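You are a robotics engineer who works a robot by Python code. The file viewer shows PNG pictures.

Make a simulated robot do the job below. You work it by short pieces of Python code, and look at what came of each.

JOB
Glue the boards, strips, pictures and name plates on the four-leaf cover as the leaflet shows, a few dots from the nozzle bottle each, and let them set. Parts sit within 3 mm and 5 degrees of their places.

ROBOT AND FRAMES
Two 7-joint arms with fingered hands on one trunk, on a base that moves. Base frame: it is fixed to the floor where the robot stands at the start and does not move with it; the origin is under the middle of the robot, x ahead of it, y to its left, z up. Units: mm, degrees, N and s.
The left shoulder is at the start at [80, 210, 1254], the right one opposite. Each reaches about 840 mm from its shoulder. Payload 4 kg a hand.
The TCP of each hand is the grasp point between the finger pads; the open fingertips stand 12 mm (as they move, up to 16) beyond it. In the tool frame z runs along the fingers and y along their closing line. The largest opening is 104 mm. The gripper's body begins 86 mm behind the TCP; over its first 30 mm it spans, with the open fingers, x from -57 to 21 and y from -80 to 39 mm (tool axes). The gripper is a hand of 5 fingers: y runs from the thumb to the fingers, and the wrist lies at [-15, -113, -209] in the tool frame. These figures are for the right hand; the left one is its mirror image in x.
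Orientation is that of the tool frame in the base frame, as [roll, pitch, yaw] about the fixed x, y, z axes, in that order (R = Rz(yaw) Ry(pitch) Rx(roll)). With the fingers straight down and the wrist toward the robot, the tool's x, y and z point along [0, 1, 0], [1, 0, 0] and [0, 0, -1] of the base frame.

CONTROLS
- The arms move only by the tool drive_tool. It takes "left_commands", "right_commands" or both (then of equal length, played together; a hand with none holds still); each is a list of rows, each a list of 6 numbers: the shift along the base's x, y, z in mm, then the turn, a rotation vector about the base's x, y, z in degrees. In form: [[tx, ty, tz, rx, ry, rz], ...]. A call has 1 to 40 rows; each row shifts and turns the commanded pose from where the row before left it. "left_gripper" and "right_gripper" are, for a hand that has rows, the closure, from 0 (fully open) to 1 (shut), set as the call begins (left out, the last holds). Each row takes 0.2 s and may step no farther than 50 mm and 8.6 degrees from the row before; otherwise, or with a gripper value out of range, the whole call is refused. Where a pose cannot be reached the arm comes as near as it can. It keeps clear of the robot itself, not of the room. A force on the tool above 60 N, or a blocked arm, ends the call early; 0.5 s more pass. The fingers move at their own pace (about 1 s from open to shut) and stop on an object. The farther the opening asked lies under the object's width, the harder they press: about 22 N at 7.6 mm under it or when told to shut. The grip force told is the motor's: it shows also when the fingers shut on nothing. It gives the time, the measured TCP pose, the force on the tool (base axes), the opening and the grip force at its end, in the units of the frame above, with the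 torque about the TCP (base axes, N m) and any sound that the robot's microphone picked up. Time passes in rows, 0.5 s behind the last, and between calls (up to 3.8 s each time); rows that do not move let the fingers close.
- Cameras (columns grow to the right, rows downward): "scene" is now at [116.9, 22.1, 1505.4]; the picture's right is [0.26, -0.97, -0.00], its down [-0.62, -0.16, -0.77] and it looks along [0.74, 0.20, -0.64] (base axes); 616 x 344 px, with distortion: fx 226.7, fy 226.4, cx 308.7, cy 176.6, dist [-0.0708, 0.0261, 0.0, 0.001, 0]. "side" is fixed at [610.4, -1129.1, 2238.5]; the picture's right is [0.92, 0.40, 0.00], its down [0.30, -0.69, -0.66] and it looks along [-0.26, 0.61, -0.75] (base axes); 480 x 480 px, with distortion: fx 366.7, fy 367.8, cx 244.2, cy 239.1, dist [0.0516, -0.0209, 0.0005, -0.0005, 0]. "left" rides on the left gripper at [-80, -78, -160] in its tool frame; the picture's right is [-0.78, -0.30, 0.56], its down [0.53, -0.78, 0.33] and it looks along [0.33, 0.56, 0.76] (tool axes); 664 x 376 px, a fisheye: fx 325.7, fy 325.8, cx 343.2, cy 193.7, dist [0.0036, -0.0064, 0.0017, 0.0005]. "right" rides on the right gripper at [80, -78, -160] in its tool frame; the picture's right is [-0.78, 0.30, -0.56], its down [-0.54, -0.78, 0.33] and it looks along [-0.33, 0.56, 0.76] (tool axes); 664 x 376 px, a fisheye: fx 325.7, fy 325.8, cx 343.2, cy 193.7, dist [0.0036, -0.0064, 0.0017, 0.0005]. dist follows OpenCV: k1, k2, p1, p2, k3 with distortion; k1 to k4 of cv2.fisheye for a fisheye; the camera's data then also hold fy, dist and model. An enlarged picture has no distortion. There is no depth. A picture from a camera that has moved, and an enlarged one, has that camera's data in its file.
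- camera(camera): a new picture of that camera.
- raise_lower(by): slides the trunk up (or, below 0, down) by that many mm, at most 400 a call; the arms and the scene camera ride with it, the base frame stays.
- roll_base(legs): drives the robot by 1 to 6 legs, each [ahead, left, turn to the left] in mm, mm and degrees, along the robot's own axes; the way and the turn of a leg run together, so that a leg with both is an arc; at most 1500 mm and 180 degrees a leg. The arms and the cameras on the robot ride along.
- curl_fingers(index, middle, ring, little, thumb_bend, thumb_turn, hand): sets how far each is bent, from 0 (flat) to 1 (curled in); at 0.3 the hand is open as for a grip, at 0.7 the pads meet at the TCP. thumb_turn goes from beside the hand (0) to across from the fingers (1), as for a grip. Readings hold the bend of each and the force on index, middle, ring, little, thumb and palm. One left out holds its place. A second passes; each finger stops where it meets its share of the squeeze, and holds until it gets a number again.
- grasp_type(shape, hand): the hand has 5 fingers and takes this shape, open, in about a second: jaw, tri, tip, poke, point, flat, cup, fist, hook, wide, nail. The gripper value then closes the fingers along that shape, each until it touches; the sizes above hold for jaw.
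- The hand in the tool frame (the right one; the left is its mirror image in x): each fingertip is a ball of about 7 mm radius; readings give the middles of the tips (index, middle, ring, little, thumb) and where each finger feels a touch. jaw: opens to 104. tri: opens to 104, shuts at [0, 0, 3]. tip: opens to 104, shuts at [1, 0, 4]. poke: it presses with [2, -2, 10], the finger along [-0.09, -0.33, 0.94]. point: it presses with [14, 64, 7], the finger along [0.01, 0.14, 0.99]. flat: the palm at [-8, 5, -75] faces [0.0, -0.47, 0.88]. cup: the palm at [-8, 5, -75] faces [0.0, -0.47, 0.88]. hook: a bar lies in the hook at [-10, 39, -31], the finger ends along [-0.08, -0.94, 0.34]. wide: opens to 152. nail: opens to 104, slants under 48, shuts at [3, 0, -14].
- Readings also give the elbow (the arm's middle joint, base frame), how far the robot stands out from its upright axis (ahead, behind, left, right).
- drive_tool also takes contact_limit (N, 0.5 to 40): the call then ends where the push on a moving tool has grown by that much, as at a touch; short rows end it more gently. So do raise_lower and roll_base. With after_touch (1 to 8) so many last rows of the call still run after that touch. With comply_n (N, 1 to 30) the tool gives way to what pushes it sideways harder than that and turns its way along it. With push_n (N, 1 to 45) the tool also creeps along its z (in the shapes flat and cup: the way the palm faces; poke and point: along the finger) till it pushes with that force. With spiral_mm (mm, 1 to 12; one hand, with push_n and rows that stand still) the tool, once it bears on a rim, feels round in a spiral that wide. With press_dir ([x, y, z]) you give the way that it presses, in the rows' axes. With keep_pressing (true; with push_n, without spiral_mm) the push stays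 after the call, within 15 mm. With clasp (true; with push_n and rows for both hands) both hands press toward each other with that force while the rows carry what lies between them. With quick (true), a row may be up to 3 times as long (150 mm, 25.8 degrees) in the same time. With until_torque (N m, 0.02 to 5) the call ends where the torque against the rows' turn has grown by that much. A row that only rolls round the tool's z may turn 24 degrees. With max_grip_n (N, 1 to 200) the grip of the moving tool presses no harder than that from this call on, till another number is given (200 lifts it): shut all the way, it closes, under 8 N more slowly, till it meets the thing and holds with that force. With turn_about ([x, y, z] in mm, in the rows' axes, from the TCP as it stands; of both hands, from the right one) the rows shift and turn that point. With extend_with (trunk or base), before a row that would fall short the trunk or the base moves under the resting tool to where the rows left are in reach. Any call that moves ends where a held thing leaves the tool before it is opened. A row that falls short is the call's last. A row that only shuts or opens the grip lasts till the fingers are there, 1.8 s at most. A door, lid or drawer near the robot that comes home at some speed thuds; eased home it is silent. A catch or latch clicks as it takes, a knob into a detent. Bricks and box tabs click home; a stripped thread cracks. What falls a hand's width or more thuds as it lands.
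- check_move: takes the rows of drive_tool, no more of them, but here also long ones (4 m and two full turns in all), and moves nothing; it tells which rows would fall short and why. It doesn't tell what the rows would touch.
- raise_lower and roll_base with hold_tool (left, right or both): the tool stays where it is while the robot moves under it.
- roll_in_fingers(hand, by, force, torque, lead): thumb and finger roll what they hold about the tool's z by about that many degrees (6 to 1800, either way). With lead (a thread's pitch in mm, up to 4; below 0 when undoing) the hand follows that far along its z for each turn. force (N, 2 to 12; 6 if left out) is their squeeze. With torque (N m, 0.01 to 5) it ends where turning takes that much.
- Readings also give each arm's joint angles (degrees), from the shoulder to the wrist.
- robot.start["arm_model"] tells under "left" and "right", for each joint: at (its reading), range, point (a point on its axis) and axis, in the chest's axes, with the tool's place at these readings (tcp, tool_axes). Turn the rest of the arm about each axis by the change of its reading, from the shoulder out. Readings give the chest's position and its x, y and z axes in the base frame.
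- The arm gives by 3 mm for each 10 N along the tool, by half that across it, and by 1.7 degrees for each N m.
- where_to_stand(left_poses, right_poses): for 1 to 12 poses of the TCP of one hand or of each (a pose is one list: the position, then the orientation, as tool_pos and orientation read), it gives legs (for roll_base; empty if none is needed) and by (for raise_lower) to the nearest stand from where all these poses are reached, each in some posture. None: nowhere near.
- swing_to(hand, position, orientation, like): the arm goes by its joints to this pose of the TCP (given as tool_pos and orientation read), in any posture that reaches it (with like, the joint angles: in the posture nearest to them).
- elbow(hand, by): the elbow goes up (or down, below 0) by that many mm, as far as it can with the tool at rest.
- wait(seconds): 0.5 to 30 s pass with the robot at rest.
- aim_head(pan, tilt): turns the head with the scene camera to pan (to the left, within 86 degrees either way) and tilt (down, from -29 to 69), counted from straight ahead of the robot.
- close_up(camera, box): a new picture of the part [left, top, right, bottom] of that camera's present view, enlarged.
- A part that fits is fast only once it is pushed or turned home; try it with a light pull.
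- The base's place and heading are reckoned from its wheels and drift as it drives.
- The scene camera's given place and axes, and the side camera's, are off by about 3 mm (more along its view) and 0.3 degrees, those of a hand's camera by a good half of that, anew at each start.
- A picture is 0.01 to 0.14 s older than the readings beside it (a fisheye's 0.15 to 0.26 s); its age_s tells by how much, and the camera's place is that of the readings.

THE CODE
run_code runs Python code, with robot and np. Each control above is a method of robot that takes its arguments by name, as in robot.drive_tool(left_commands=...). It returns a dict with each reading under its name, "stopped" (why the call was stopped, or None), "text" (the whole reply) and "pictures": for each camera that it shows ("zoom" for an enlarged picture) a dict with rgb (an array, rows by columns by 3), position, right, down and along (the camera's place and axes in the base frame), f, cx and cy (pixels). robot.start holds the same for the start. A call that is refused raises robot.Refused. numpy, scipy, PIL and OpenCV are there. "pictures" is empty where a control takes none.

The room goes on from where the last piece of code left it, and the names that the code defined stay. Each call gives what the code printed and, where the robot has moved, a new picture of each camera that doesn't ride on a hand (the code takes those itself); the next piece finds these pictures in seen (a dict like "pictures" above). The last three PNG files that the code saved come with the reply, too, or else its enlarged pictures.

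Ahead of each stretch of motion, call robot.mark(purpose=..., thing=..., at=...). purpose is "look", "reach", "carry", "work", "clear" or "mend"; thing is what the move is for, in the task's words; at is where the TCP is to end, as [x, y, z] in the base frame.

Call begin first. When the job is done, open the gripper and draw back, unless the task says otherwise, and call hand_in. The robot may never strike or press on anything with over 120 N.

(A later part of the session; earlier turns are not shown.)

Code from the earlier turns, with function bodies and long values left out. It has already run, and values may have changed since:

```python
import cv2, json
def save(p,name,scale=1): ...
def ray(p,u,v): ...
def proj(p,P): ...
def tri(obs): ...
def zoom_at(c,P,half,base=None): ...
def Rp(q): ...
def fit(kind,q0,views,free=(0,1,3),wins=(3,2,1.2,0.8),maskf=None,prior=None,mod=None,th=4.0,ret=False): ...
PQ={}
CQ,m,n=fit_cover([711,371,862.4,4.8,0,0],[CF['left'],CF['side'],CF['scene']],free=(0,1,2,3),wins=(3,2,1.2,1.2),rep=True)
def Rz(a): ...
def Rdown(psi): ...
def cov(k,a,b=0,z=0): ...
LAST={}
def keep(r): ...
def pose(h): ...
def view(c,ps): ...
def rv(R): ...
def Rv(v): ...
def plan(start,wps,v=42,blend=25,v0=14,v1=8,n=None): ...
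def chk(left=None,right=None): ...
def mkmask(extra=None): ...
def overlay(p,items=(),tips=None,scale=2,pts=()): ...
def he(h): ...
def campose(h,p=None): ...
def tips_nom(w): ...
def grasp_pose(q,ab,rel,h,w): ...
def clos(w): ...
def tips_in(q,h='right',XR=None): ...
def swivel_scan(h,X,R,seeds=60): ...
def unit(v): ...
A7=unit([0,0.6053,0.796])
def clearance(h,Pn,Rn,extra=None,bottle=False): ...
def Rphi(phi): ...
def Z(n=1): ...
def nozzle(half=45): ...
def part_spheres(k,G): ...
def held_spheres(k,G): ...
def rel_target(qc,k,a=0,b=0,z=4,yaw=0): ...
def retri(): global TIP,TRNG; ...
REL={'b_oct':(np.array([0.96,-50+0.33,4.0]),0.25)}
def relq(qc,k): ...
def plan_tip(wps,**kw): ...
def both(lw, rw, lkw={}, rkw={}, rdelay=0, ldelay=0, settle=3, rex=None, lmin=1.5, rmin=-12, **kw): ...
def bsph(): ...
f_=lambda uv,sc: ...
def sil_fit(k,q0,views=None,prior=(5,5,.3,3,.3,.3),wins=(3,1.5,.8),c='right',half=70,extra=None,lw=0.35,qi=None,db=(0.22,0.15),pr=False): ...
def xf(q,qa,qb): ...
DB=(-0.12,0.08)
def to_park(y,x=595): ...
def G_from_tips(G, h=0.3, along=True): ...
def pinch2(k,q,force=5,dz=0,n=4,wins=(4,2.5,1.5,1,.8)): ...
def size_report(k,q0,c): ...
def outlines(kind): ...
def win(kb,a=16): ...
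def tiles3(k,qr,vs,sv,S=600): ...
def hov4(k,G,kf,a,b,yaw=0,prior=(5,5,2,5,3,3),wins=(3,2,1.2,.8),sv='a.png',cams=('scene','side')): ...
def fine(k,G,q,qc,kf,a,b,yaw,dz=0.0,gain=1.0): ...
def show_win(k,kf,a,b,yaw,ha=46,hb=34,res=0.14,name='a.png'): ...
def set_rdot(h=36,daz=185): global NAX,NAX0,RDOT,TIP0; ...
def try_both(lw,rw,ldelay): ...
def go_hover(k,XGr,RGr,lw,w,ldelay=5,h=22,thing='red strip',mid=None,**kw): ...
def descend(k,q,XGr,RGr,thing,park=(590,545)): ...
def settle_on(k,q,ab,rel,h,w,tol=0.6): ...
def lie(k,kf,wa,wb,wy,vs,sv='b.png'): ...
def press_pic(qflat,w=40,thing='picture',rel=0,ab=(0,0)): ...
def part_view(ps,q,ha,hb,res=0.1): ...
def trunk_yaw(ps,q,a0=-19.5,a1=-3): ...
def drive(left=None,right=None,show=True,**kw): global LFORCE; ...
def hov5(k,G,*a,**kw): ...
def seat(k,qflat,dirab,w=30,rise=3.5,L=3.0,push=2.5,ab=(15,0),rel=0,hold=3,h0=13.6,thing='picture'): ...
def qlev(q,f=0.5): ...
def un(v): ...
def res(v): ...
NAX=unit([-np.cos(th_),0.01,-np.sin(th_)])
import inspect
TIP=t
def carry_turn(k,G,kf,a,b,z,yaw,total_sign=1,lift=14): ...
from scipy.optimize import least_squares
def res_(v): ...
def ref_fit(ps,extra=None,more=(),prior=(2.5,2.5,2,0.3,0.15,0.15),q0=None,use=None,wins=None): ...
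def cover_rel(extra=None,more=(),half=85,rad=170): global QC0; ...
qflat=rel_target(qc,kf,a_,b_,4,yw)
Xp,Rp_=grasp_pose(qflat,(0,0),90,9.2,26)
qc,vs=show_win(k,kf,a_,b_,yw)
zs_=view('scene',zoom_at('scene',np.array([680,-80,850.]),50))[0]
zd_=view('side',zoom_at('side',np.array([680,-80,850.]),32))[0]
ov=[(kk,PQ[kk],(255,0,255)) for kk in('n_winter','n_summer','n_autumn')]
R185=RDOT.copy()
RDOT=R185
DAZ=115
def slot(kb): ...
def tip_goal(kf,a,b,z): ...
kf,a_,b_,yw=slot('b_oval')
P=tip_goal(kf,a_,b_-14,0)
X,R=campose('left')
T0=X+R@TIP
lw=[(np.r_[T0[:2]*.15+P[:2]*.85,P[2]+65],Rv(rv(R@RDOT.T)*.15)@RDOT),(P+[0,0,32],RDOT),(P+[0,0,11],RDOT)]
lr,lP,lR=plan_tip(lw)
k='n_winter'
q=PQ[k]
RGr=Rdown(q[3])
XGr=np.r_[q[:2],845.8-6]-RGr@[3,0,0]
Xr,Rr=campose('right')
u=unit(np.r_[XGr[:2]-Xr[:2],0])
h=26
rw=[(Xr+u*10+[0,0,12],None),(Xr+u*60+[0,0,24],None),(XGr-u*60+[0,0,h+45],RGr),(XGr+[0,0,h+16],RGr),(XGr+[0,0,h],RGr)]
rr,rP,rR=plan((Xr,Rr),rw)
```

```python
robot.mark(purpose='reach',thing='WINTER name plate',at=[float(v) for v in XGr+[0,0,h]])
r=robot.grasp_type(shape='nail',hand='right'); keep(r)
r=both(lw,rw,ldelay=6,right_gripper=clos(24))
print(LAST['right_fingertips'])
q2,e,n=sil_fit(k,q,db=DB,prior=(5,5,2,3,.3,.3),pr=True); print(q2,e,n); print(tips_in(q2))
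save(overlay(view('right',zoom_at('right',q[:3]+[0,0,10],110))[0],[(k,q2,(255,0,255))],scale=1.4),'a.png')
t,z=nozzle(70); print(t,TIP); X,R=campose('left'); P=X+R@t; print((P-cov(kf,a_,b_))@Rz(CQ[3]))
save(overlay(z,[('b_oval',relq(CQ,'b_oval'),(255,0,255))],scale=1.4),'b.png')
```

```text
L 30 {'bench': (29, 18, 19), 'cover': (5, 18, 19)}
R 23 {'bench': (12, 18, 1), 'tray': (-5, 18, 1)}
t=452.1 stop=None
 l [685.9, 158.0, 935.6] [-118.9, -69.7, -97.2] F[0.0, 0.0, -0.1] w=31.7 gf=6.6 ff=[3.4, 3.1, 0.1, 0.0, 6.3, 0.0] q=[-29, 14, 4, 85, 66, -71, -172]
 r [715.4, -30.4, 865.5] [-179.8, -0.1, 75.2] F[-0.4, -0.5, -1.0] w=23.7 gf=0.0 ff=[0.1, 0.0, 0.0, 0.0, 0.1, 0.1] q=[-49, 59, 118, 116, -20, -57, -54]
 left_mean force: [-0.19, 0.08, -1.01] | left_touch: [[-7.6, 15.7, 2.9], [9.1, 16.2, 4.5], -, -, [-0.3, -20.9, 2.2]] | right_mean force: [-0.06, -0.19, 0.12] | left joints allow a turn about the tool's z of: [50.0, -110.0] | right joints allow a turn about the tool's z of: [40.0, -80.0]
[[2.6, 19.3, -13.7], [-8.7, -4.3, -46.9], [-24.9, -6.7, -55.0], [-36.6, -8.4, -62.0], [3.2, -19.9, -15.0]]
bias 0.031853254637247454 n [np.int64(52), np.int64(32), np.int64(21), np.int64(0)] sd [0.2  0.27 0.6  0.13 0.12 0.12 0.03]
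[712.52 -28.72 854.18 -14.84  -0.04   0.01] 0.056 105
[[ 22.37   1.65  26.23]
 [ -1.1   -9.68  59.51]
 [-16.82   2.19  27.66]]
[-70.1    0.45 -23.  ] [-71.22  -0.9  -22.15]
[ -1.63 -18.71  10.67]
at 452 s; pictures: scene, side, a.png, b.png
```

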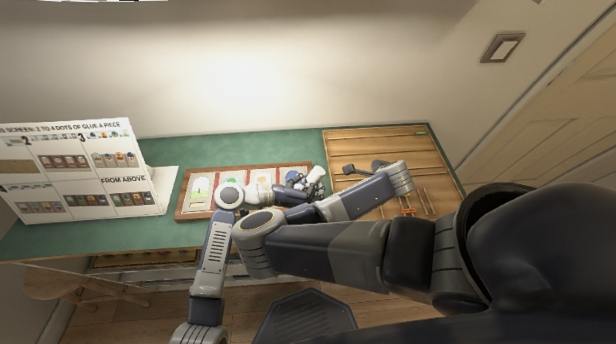

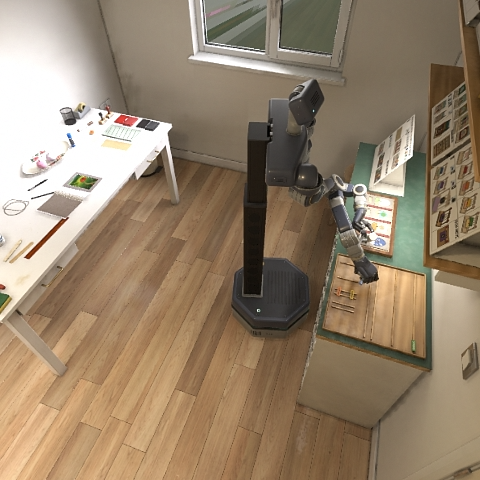

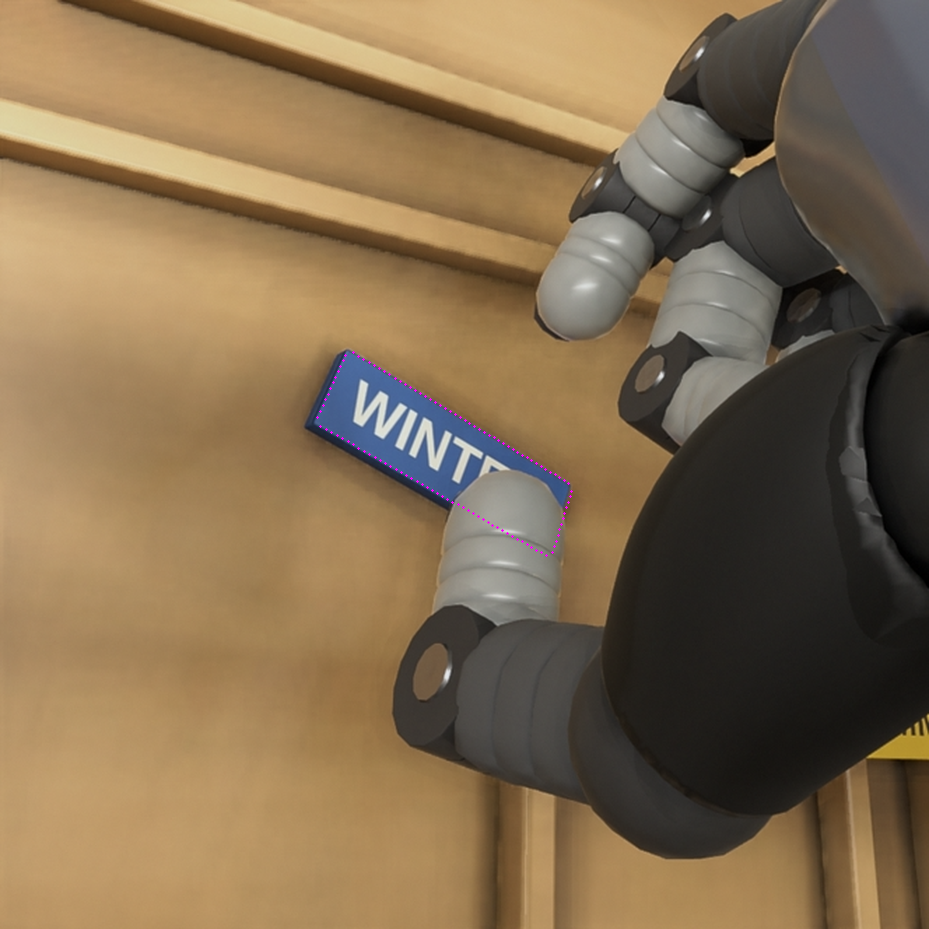

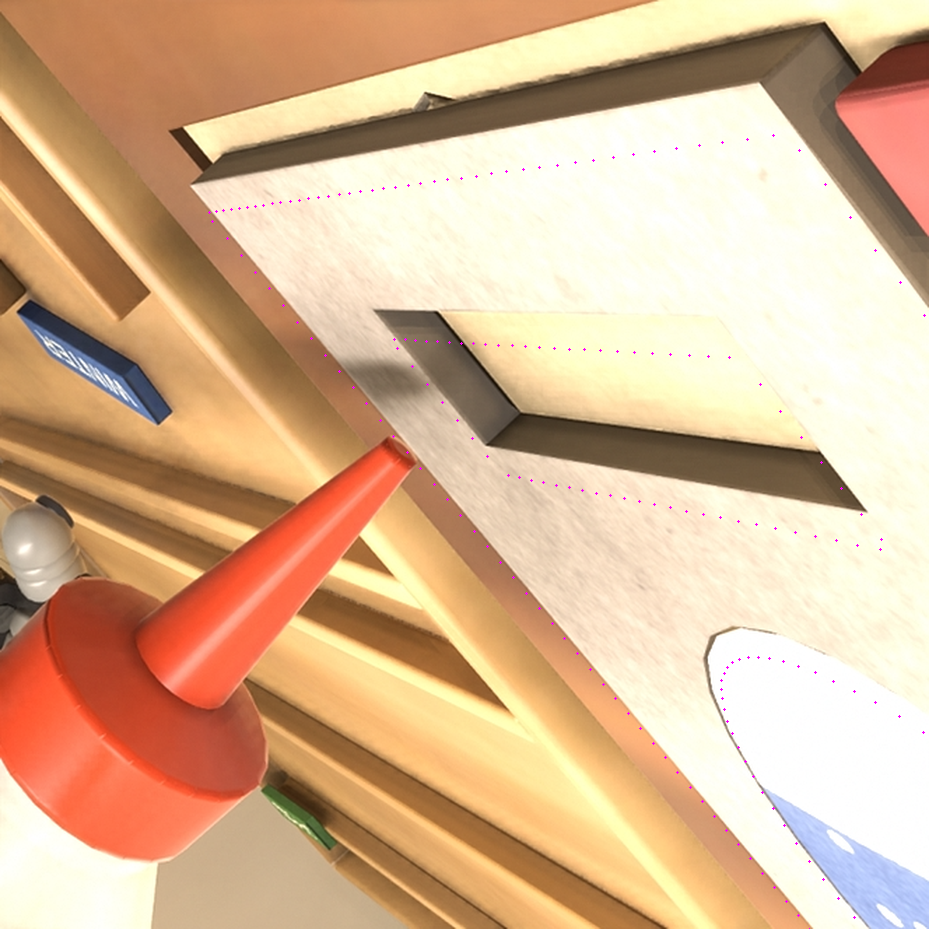

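```python
print(campose('right')[0],pose('right')[0],campose('left')[0],pose('left')[0])
kb='b_oval'; qb=relq(CQ,kb)
pts=[((-55.5,-24),(373,309)),((-40.5,-24),(488,446)),((-55.5,24),(724,318)),((-40.5,24),(866,511)),((-70,-42),(192,184)),((-70,42),(763,83))]
def res_(v): return np.concatenate([proj(z,v[:3]+Rp(v)@np.r_[ab,0])[0]-f_(uv,1.4) for ab,uv in pts]+[(v-qb)/np.array([3,3,3,.5,.5,.5])*.7])
so=least_squares(res_,qb); print(so.x-qb,np.round(so.fun,1)); qb2=so.x
print('tip rel slot',(P-qb2[:3])@Rp(qb2)+[48,0,4])
qb3,e,n=fit(kb,qb,[[z]],free=range(6),wins=(5,3,1.5,.8,.5),prior=(3,3,3,.4,.4,.4)); print(qb3-qb,e,n,(P-qb3[:3])@Rp(qb3)+[48,0,4])
zr=view('right',zoom_at('right',q[:3]+[0,0,10],110))[0]
def onz(p,uv,zz): o,d=ray(p,*uv); return o+d*(zz-o[2])/d[2]
for uv in ((0,135),(250,200),(500,258)): print((onz(zr,f_(uv,1.4),q2[2]+4)-q2[:3])@Rp(q2))
```

```text
[715.19 -30.44 866.78] [715.4 -30.4 865.5] [683.93 158.01 933.82] [685.9 158.  935.6]
[-2.14 -1.39 -0.61 -0.2  -0.35 -0.05] [ 1.2  0.  -1.3 -0.6 -3.7 -0.6  2.1  0.4  0.5  0.5  1.   0.3 -0.5 -0.3 -0.1 -0.3 -0.5 -0.1]
tip rel slot [  0.61 -17.67  11.55]
[-2.72 -0.28 -0.32 -0.06 -0.11  0.05] 0.02 173 [  1.02 -18.7   11.1 ]
[ 5.16 82.44  3.99]
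[17.35 48.17  3.98]
[33.59  6.26  3.98]
at 452 s; pictures: 3361_zoom.png
```

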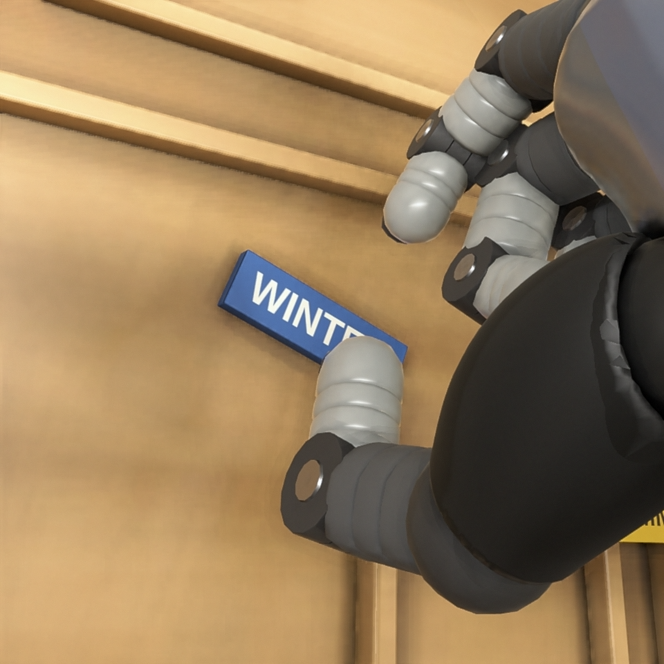

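```python
d=Rp(q2)@np.array([-1.7,-2.9,0])
robot.mark(purpose='reach',thing='WINTER name plate',at=[float(v) for v in pose('right')[0]+d+[0,0,-25]])
rows=np.vstack([np.tile(np.r_[d/4+[0,0,-4.5],0,0,0],(4,1)),np.tile([0,0,-1.5,0,0,0],(8,1))])
r=drive(right=rows,contact_limit=1.5); print(r['text'][:300]); print(LAST['right_fingertips'])
X,R=campose('right'); print(np.array(LAST['right_fingertips'])[[0,4]]@R.T+X)
q3,e,n=sil_fit(k,q2,db=DB,prior=(5,5,4,3,.3,.3),pr=True); print(q3,e,n); print(tips_in(q3))
save(overlay(view('right',zoom_at('right',q[:3]+[0,0,5],70))[0],[(k,q3,(255,0,255))],scale=1.4),'a.png')
save(view('left',zoom_at('left',q[:3]+[0,0,8],35))[0]['rgb'],'b.png',1.4)
```

```text
t=454.4 stop=stopped in row 9 (right hand): the force on the tool changed by as much as was asked; the commanded pose now lies on the row's line, as far along as the tool got
 l [685.7, 157.5, 935.5] [-118.9, -69.7, -97.2] F[-0.7, -0.3, -0.7] w=32.3 gf=7.3 ff=[3.6, 2.8, 0.0, 0.1, 6.3, 0.0] q=[-29, 14, 4, 85, 66, -71, -172]
 r [712.5, -34.0, 843.5] [-179.9, -0.1, 75.2] F[0.1, 0.3, 1.4] w=23.8 gf=0.1 ff=[1.0, 0.0, 0.0, 0.1, 0.0, 0.0] q=[-50, 56, 121, 114, -16, -55, -54]
 left_touch: [[-7.3, 14.4, 3.4], [8.3, 15.9, 2.8], -, -, [0.5, -21.5, 3.1]] | right_touch: [[0.0, 35.6, -17.9], -, -, -, -] | right joints allow a turn about the tool's z of: [40.0, -90.0] | stopped in row 9 (right hand): the force on the tool changed by as much as was asked; the commanded pose now lies on the row's line, as far along as the tool got
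clock: 454.4
left_tool_pos: [685.7, 157.5, 935.5]
left_orientation: [-118.9, -69.7, -97.2]
left_wrist_force: [-0.7, -0.3, -0.7]
left_torque: [-0.02, -0.01, -0.01]
left_grip_width: 32.3
left_finger_force: 7.3
left_shape: tri
left_bend: [0.6, 0.6, 1.0, 1.0, 0.55, 1.0]
left_finger forces: [3.6, 2.8, 0.
[[2.6, 19.3, -13.7], [-8.7, -4.3, -46.9], [-24.9, -6.7, -55.0], [-36.6, -8.4, -62.0], [3.2, -19.9, -15.0]]
[[732.56 -38.5  857.69]
 [694.82 -27.89 859.12]]
bias -0.0967036414323541 n [np.int64(60), np.int64(30), np.int64(21), np.int64(0)] sd [0.27 0.34 0.69 0.12 0.12 0.12 0.03]
[711.36 -28.89 856.84 -15.16  -0.05   0.01] 0.01 111
[[ 22.98  -3.72   0.84]
 [ -0.42 -15.18  34.13]
 [-16.22  -3.35   2.3 ]]
at 454 s; pictures: scene, side, a.png, b.png
```

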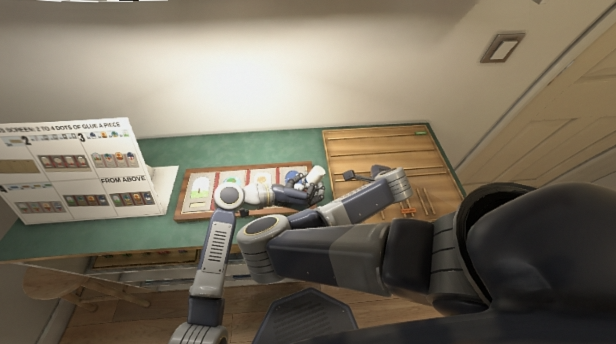

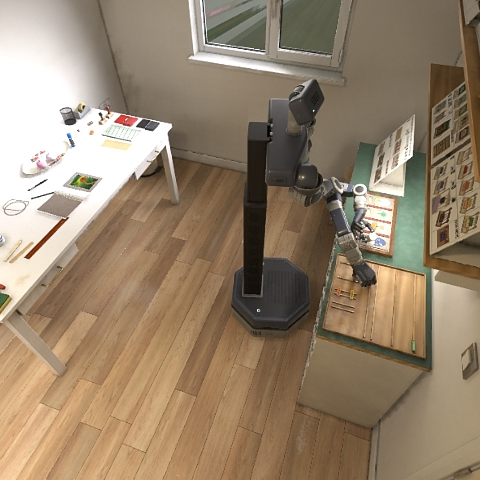

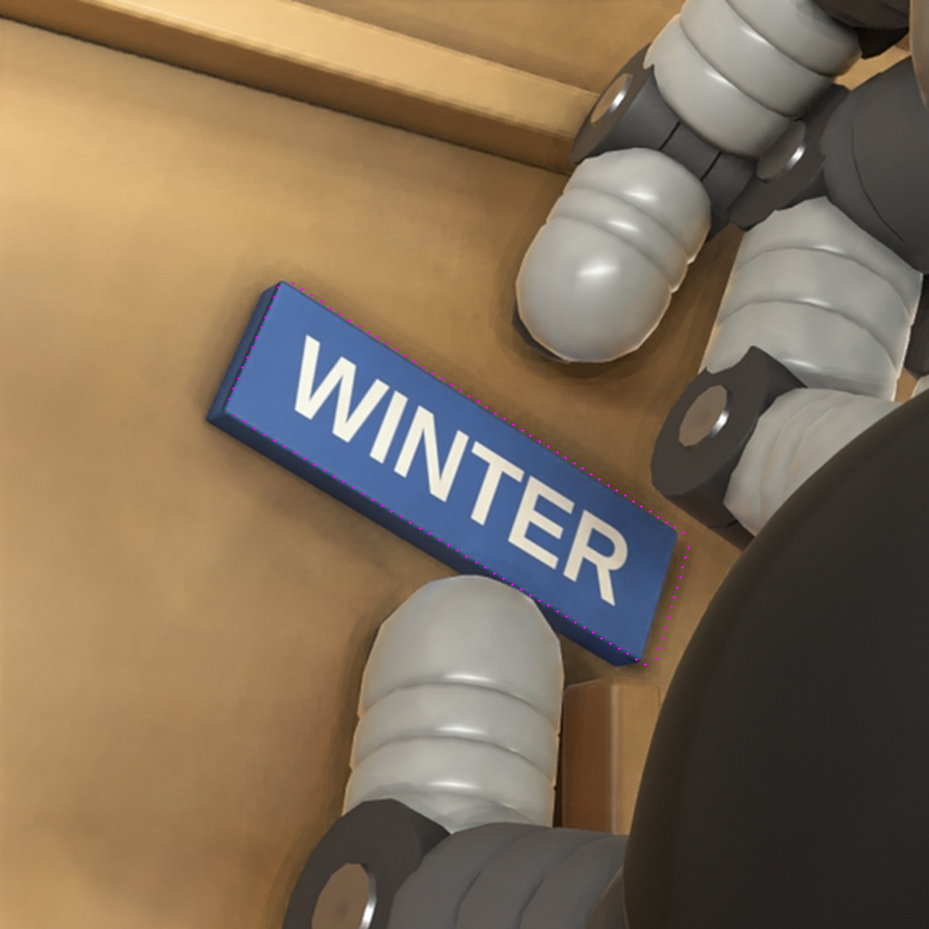

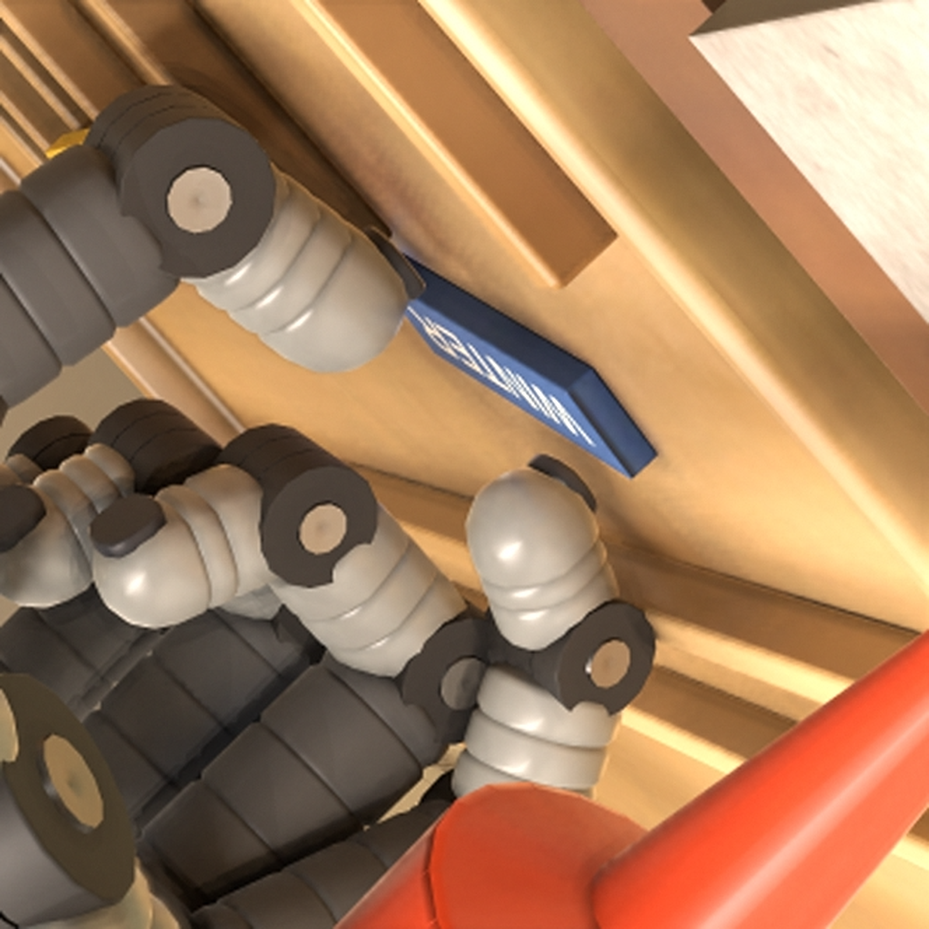

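```python
zr=view('right',zoom_at('right',q[:3]+[0,0,5],70))[0]; zl=view('left',zoom_at('left',q[:3]+[0,0,8],35))[0]
cs=[((1,1),(281,282)),((-1,1),(225,414)),((1,-1),(678,531)),((-1,-1),(643,660))]
for hw,hl in((6.5,23),(6.75,23.25)):
    def res_(v): return np.concatenate([proj(zr,v[:3]+Rp(np.r_[v,0,0])@np.r_[ab[0]*hw,ab[1]*hl,0])[0]-f_(uv,1.4) for ab,uv in cs])
    so=least_squares(res_,q[:4]); print(so.x,np.round(so.fun,1)); qq=np.r_[so.x,0,0]; print(tips_in(qq)[[0,2]])
print(tri([(zr,*f_((281,282),1.4)),(zl,*f_((634,477),1.4))]),tri([(zr,*f_((225,414),1.4)),(zl,*f_((565,388),1.4))]))
print(tri([(zr,*f_((206,418),1.4)),(zl,*f_((590,366),1.4))]))
for uv in((0,17),(570,172)): print('rail foot',(onz(zr,f_(uv,1.4),qq[2]-4)-qq[:3])@Rp(qq))
for zz in(4,8,11): print('rail top',zz,[((onz(zr,f_(uv,1.4),qq[2]+zz)-qq[:3])@Rp(qq)).round(1) for uv in((130,12),(570,138))])
X,R=campose('right'); print('touch',(X+R@[0,35.6,-17.9]-qq[:3])@Rp(qq))
save(view('side',zoom_at('side',q[:3]+[10,0,8],12))[0]['rgb'],'a.png',1.8)
```

```text
[713.09 -31.23 851.95 -14.54] [-0.4  1.1 -0.1 -1.   0.5  0.4  0.  -0.4]
[[ 20.67  -2.15   5.74]
 [-18.52  -1.36   7.17]]
[713.81 -32.43 849.96 -14.58] [ 0.5  0.  -0.2  0.2  0.5 -0.9 -0.7  0.6]
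[[ 19.67  -1.15   7.74]
 [-19.52  -0.38   9.17]]
(array([725.58, -12.73, 847.92]), [1.4, 1.4]) (array([712.33,  -9.4 , 847.96]), [1.5, 1.5])
(array([712.55,  -9.23, 844.6 ]), [1.7, 1.7])
rail foot [16.32 55.07 -4.  ]
rail foot [37.02 -1.79 -4.  ]
rail top 4 [array([19. , 46.9,  4. ]), array([34.6,  3.4,  4. ])]
rail top 8 [array([16.4, 47.7,  8. ]), array([31.6,  5.4,  8. ])]
rail top 11 [array([14.5, 48.3, 11. ]), array([29.4,  6.8, 11. ])]
touch [35.97 -3.82 11.88]
at 454 s; pictures: a.png
```

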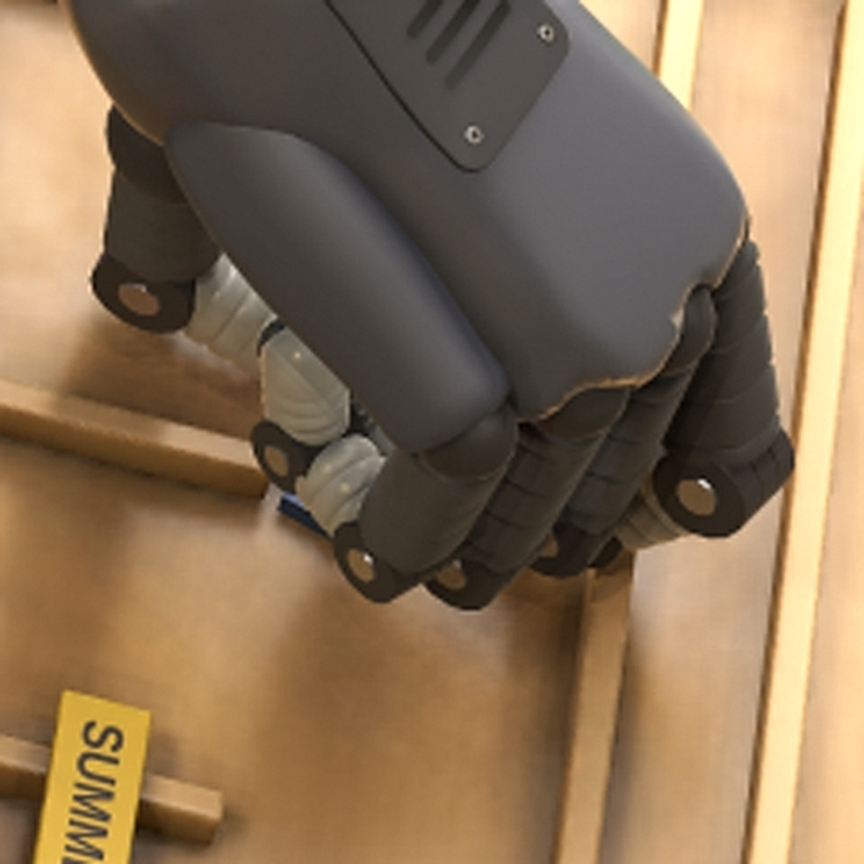

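```python
off=np.array([712.33,-9.4,847.96])-(qq[:3]+Rp(qq)@[-6.75,23.25,0])
zl_=dict(zl); 
# shift the left camera so that it sees the plate where the right one does
c1=qq[:3]+Rp(qq)@[-6.75,23.25,0]; o,d=ray(zl,*f_((565,388),1.4)); zl_['position']=np.array(zl['position'])+(c1-o)-d*((c1-o)@d)
for nm,ur,ul in(('corner',(281,282),(634,477)),('joint pin',(615,98),(610,660)),('index ball',(592,287),(533,535)),('thumb ball',(462,665),(345,305)),('thumb pin',(345,905),(198,200))):
    P_,e=tri([(zr,*f_(ur,1.4)),(zl_,*f_(ul,1.4))]); print(nm,(P_-qq[:3])@Rp(qq),(P_-X)@R,e)
r=robot.wait(seconds=0.5) if False else None
im=cv2.resize(zl['rgb'],None,fx=1.4,fy=1.4,interpolation=cv2.INTER_CUBIC)
for zz,col in((-4,(255,0,255)),(4,(0,255,0))):
    L=np.array([[37.02-(b+1.79)*0.364,b,zz] for b in np.arange(-30,60,3.)]+[[36.9,-1.8,z_] for z_ in np.arange(-4,12,1.)])
    for uv in (proj(zl_,L@Rp(qq).T+qq[:3])+.5)*1.4: cv2.circle(im,(int(uv[0]),int(uv[1])),2,col,-1)
save(im,'a.png')
```

```text
corner [ 6.89 23.3  -0.13] [26.99  6.45 -5.77] [0.1, 0.1]
joint pin [36.36  3.6  10.72] [  7.41  35.96 -16.74] [0.1, 0.1]
index ball [19.66 -1.81  7.77] [  1.94  19.29 -13.73] [0.5, 0.5]
thumb ball [-18.63  -0.97   8.5 ] [  2.61 -19.01 -14.33] [0.4, 0.4]
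thumb pin [-41.72   4.95  14.55] [  8.44 -42.14 -20.31] [0.2, 0.2]
at 454 s; pictures: a.png
```

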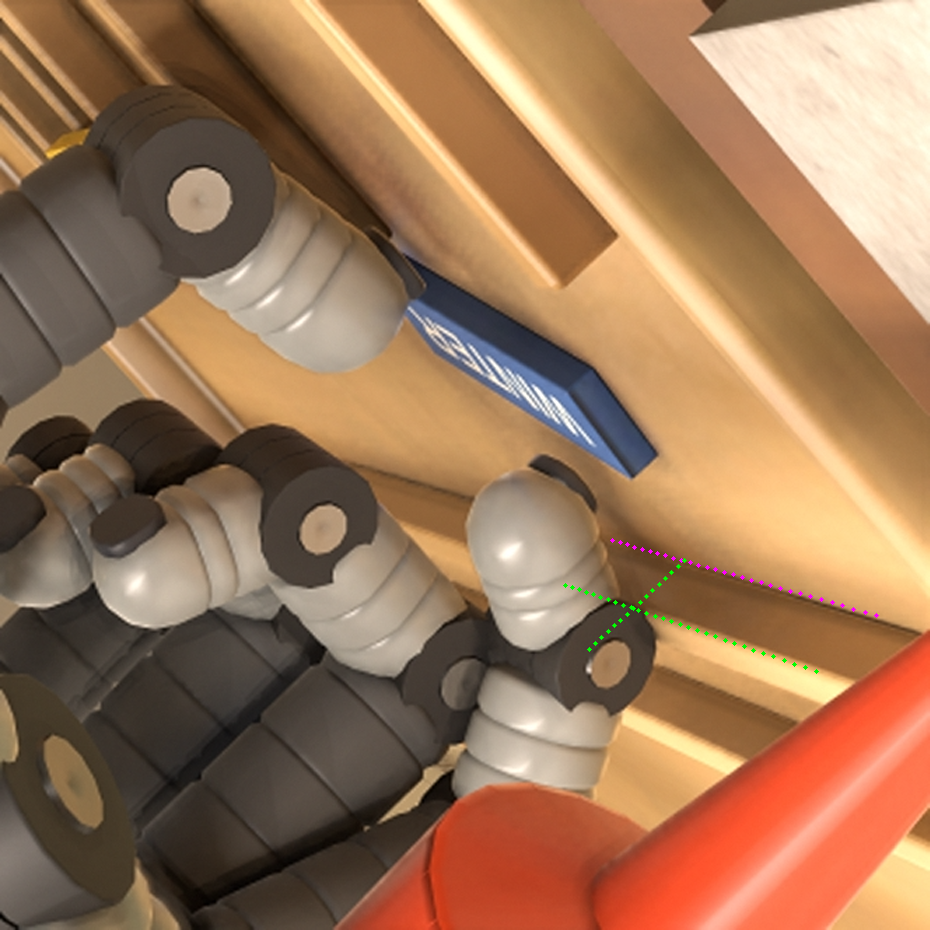

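```python
d=Rp(qq)@np.array([-4.0,-3.0,0])
robot.mark(purpose='reach',thing='WINTER name plate',at=[float(v) for v in pose('right')[0]+d+[0,0,-3.3]])
r=drive(right=np.vstack([np.tile(np.r_[d/3,0,0,0],(3,1)),Z(1)]),right_gripper=clos(18),show=False)
r=drive(right=Z(4),push_n=3); print(LAST['right_fingertips'])
zr=view('right',zoom_at('right',q[:3]+[0,0,5],70))[0]; zl=view('left',zoom_at('left',q[:3]+[0,0,8],35))[0]
save(overlay(zr,[(k,qq,(255,0,255))],scale=1.4),'a.png'); save(zl['rgb'],'b.png',1.4); print(tips_in(qq)[[0,2]])
```

```text
t=457.0 stop=None
 l [685.4, 157.7, 935.6] [-118.7, -69.7, -97.5] F[0.1, 1.1, -0.2] w=32.3 gf=6.7 ff=[3.6, 2.9, 0.0, 0.1, 6.2, 0.0] q=[-29, 14, 4, 85, 66, -71, -172]
 r [707.8, -35.0, 843.0] [-180.0, -0.1, 75.3] F[-0.9, -0.3, 4.0] w=17.5 gf=0.0 ff=[3.9, 0.0, 0.0, 0.1, 0.0, 0.0] q=[-51, 55, 122, 114, -15, -56, -55]
 left_mean force: [-0.06, 0.05, -0.75] | left_touch: [[-8.3, 15.1, 2.6], [8.5, 15.9, 4.2], -, -, [0.3, -22.2, 2.9]] | right_mean force: [-0.25, -0.02, 2.53] | right_touch: [[6.7, 10.7, -6.7], -, -, -, -] | right joints allow a turn about the tool's z of: [50.0, -90.0]
[[3.2, 15.1, -14.2], [-8.7, -4.3, -46.9], [-24.6, -7.5, -56.1], [-36.0, -7.9, -62.8], [3.6, -16.4, -14.3]]
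[[ 10.73  -1.43   6.85]
 [-20.76  -0.88   6.96]]
at 457 s; pictures: scene, side, a.png, b.png
```

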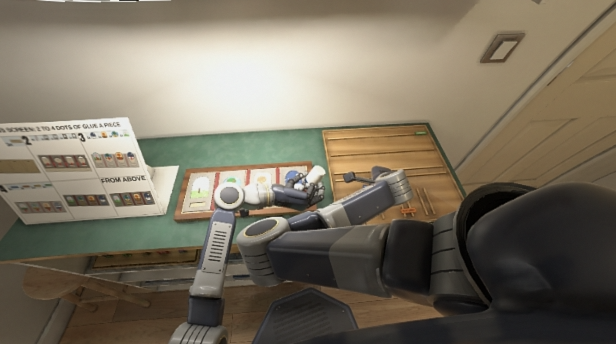

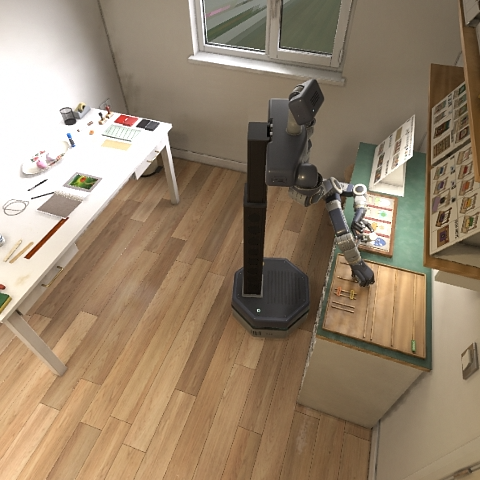

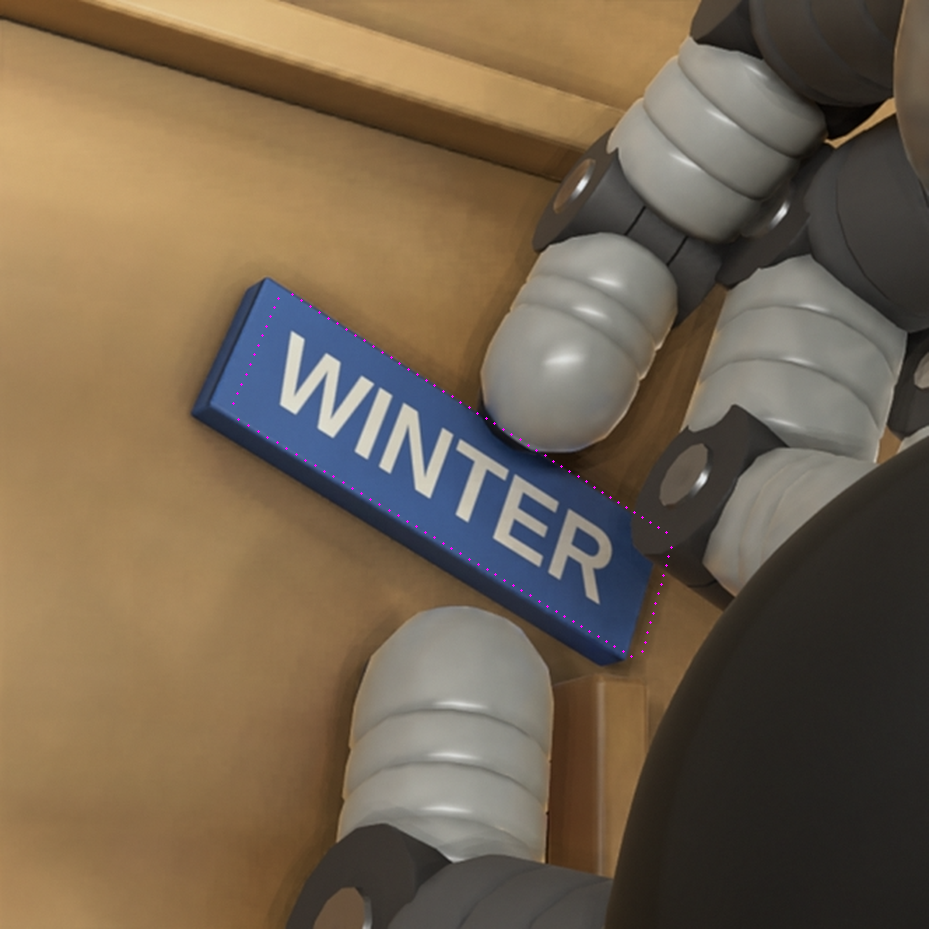

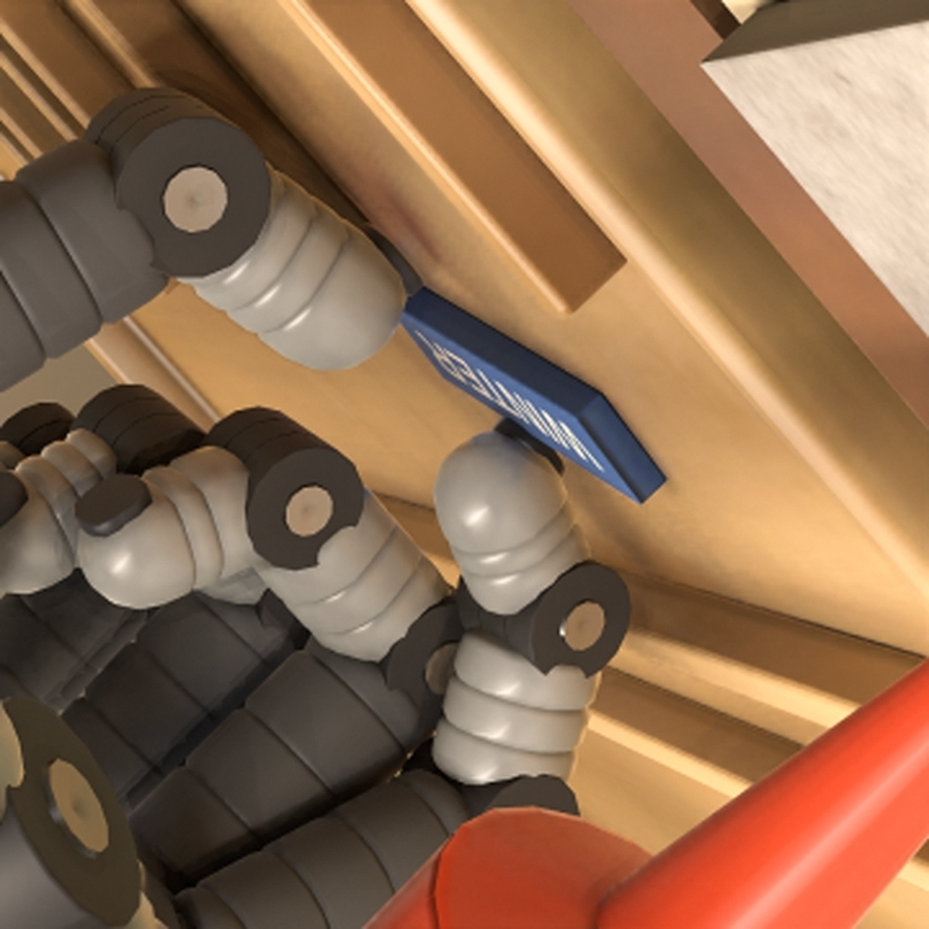

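```python
d=Rp(qq)@np.array([2.4,-0.5,0])
robot.mark(purpose='mend',thing='WINTER name plate',at=[float(v) for v in pose('right')[0]+d+[0,0,-3.3]])
r=drive(right=np.array([[0,0,1.8,0,0,0],np.r_[d,0,0,0],[0,0,-1.5,0,0,0],[0,0,-1.5,0,0,0]]),show=False)
r=drive(right=Z(4),push_n=3); print(LAST['right_fingertips'])
zr=view('right',zoom_at('right',q[:3]+[0,0,5],70))[0]; zl=view('left',zoom_at('left',q[:3]+[0,0,8],35))[0]
save(overlay(zr,[(k,qq,(255,0,255))],scale=1.4),'a.png'); save(zl['rgb'],'b.png',1.4); print(tips_in(qq)[[0,2]])
```

```text
t=459.5 stop=None
 l [685.5, 157.5, 935.5] [-118.9, -69.7, -97.2] F[-0.3, -0.2, -0.4] w=32.5 gf=7.0 ff=[3.3, 3.5, 0.0, 0.1, 6.5, 0.1] q=[-29, 14, 4, 85, 66, -71, -172]
 r [709.4, -37.6, 839.0] [-180.0, -0.1, 75.2] F[0.4, 0.3, 4.1] w=18.5 gf=0.0 ff=[3.4, 0.0, 0.0, 0.0, 0.2, 0.0] q=[-50, 55, 122, 113, -14, -55, -55]
 left_mean force: [-0.06, -0.14, -0.92] | left_touch: [[-7.7, 15.2, 3.5], [8.6, 16.1, 3.1], -, -, [-0.1, -22.0, 1.5]] | right_mean force: [0.09, -0.47, 2.52] | right_touch: [[5.9, 14.4, -7.1], -, -, -, -] | right joints allow a turn about the tool's z of: [50.0, -90.0]
[[2.6, 15.2, -13.9], [-8.7, -4.3, -46.9], [-24.6, -7.5, -56.1], [-36.0, -7.9, -62.8], [3.6, -16.4, -14.3]]
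[[ 13.43  -3.36   3.24]
 [-18.17  -2.17   3.67]]
at 460 s; pictures: scene, side, a.png, b.png
```

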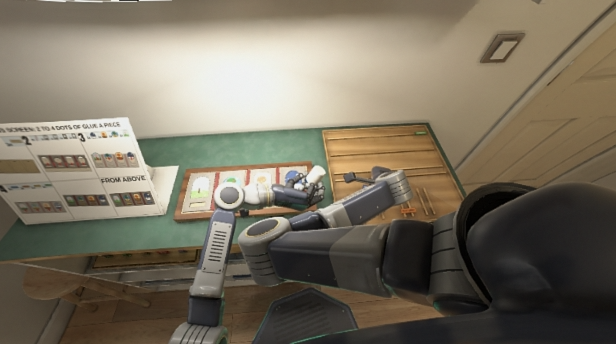

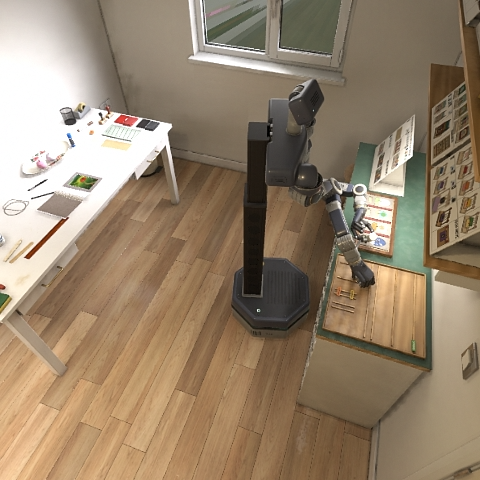

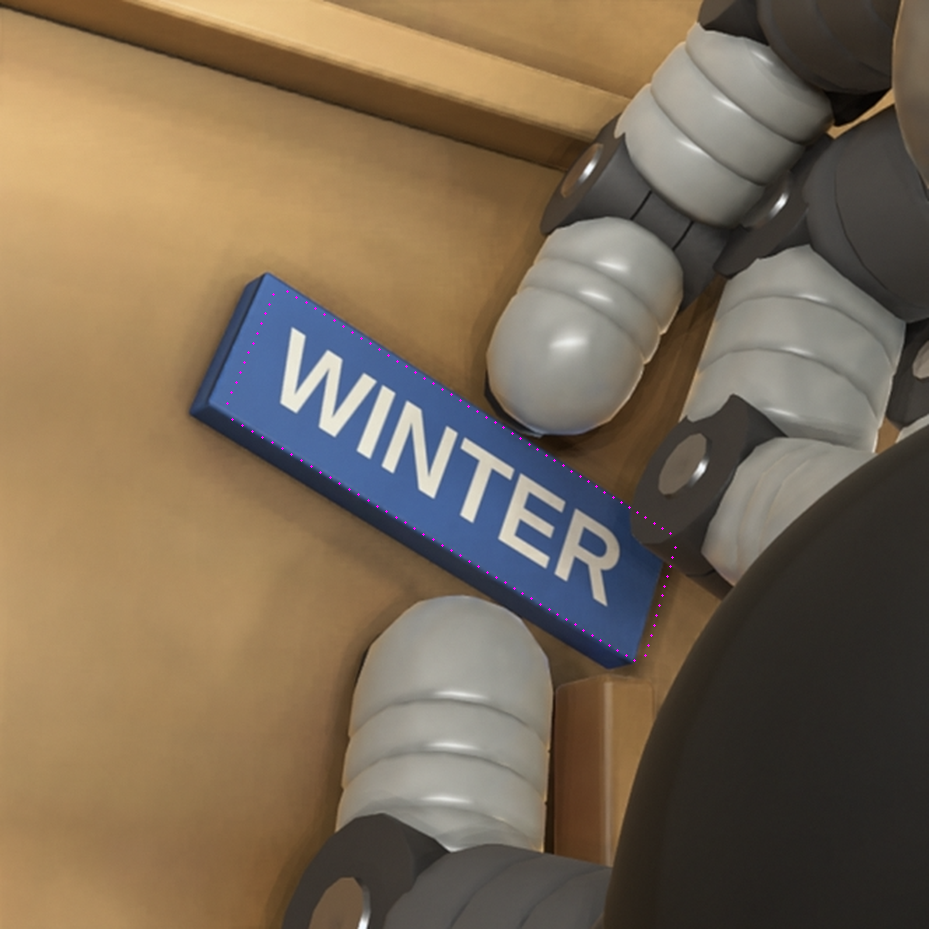

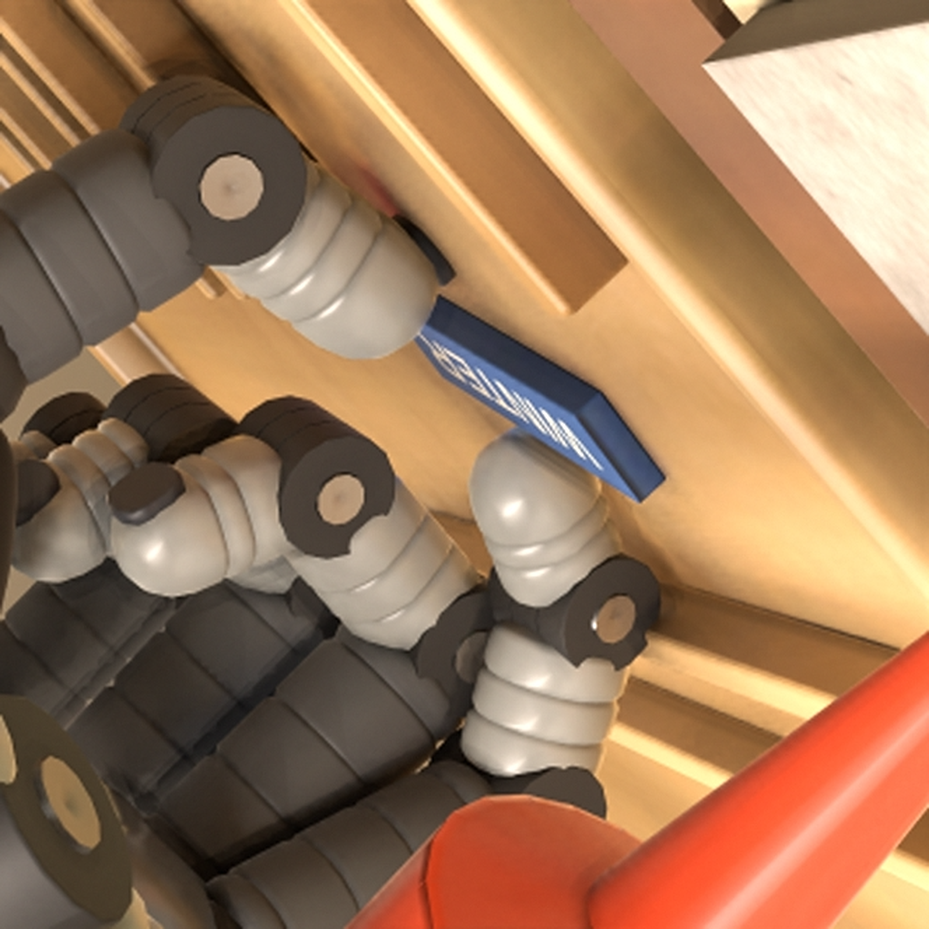

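```python
r=drive(right=Z(4),right_gripper=1.0,max_grip_n=5,push_n=3); print(LAST['right_fingertips'])
zr=view('right',zoom_at('right',q[:3]+[0,0,5],70))[0]; zl=view('left',zoom_at('left',q[:3]+[0,0,8],35))[0]
save(overlay(zr,[(k,qq,(255,0,255))],scale=1.4),'a.png'); save(zl['rgb'],'b.png',1.4); print(tips_in(qq)[[0,2]])
```

```text
t=460.8 stop=None
 l [685.5, 157.7, 935.7] [-118.7, -69.7, -97.5] F[0.0, 0.1, 0.1] w=32.5 gf=7.4 ff=[3.2, 3.5, 0.0, 0.0, 6.6, 0.1] q=[-29, 14, 4, 85, 66, -71, -172]
 r [709.5, -35.9, 839.7] [180.0, -0.1, 75.3] F[0.3, 0.9, 3.0] w=9.7 gf=4.2 ff=[5.6, 0.1, 0.1, 0.0, 4.0, 0.0] q=[-50, 55, 122, 113, -15, -55, -55]
 left_mean force: [0.2, -0.15, -0.79] | left_touch: [[-7.3, 15.5, 2.6], [8.1, 15.8, 4.3], -, -, [0.1, -22.1, 2.3]] | right_mean force: [1.01, -0.3, 3.43] | right_touch: [[1.8, 8.0, -8.2], -, -, -, [2.2, -8.0, -10.1]] | right joints allow a turn about the tool's z of: [50.0, -90.0]
[[2.6, 11.2, -13.7], [-9.0, -4.1, -52.7], [-25.4, -6.3, -60.2], [-35.7, -7.8, -65.5], [3.2, -14.3, -14.9]]
[[ 11.12  -2.73   3.84]
 [-14.38  -2.05   5.  ]]
at 461 s; pictures: scene, side, a.png, b.png
```

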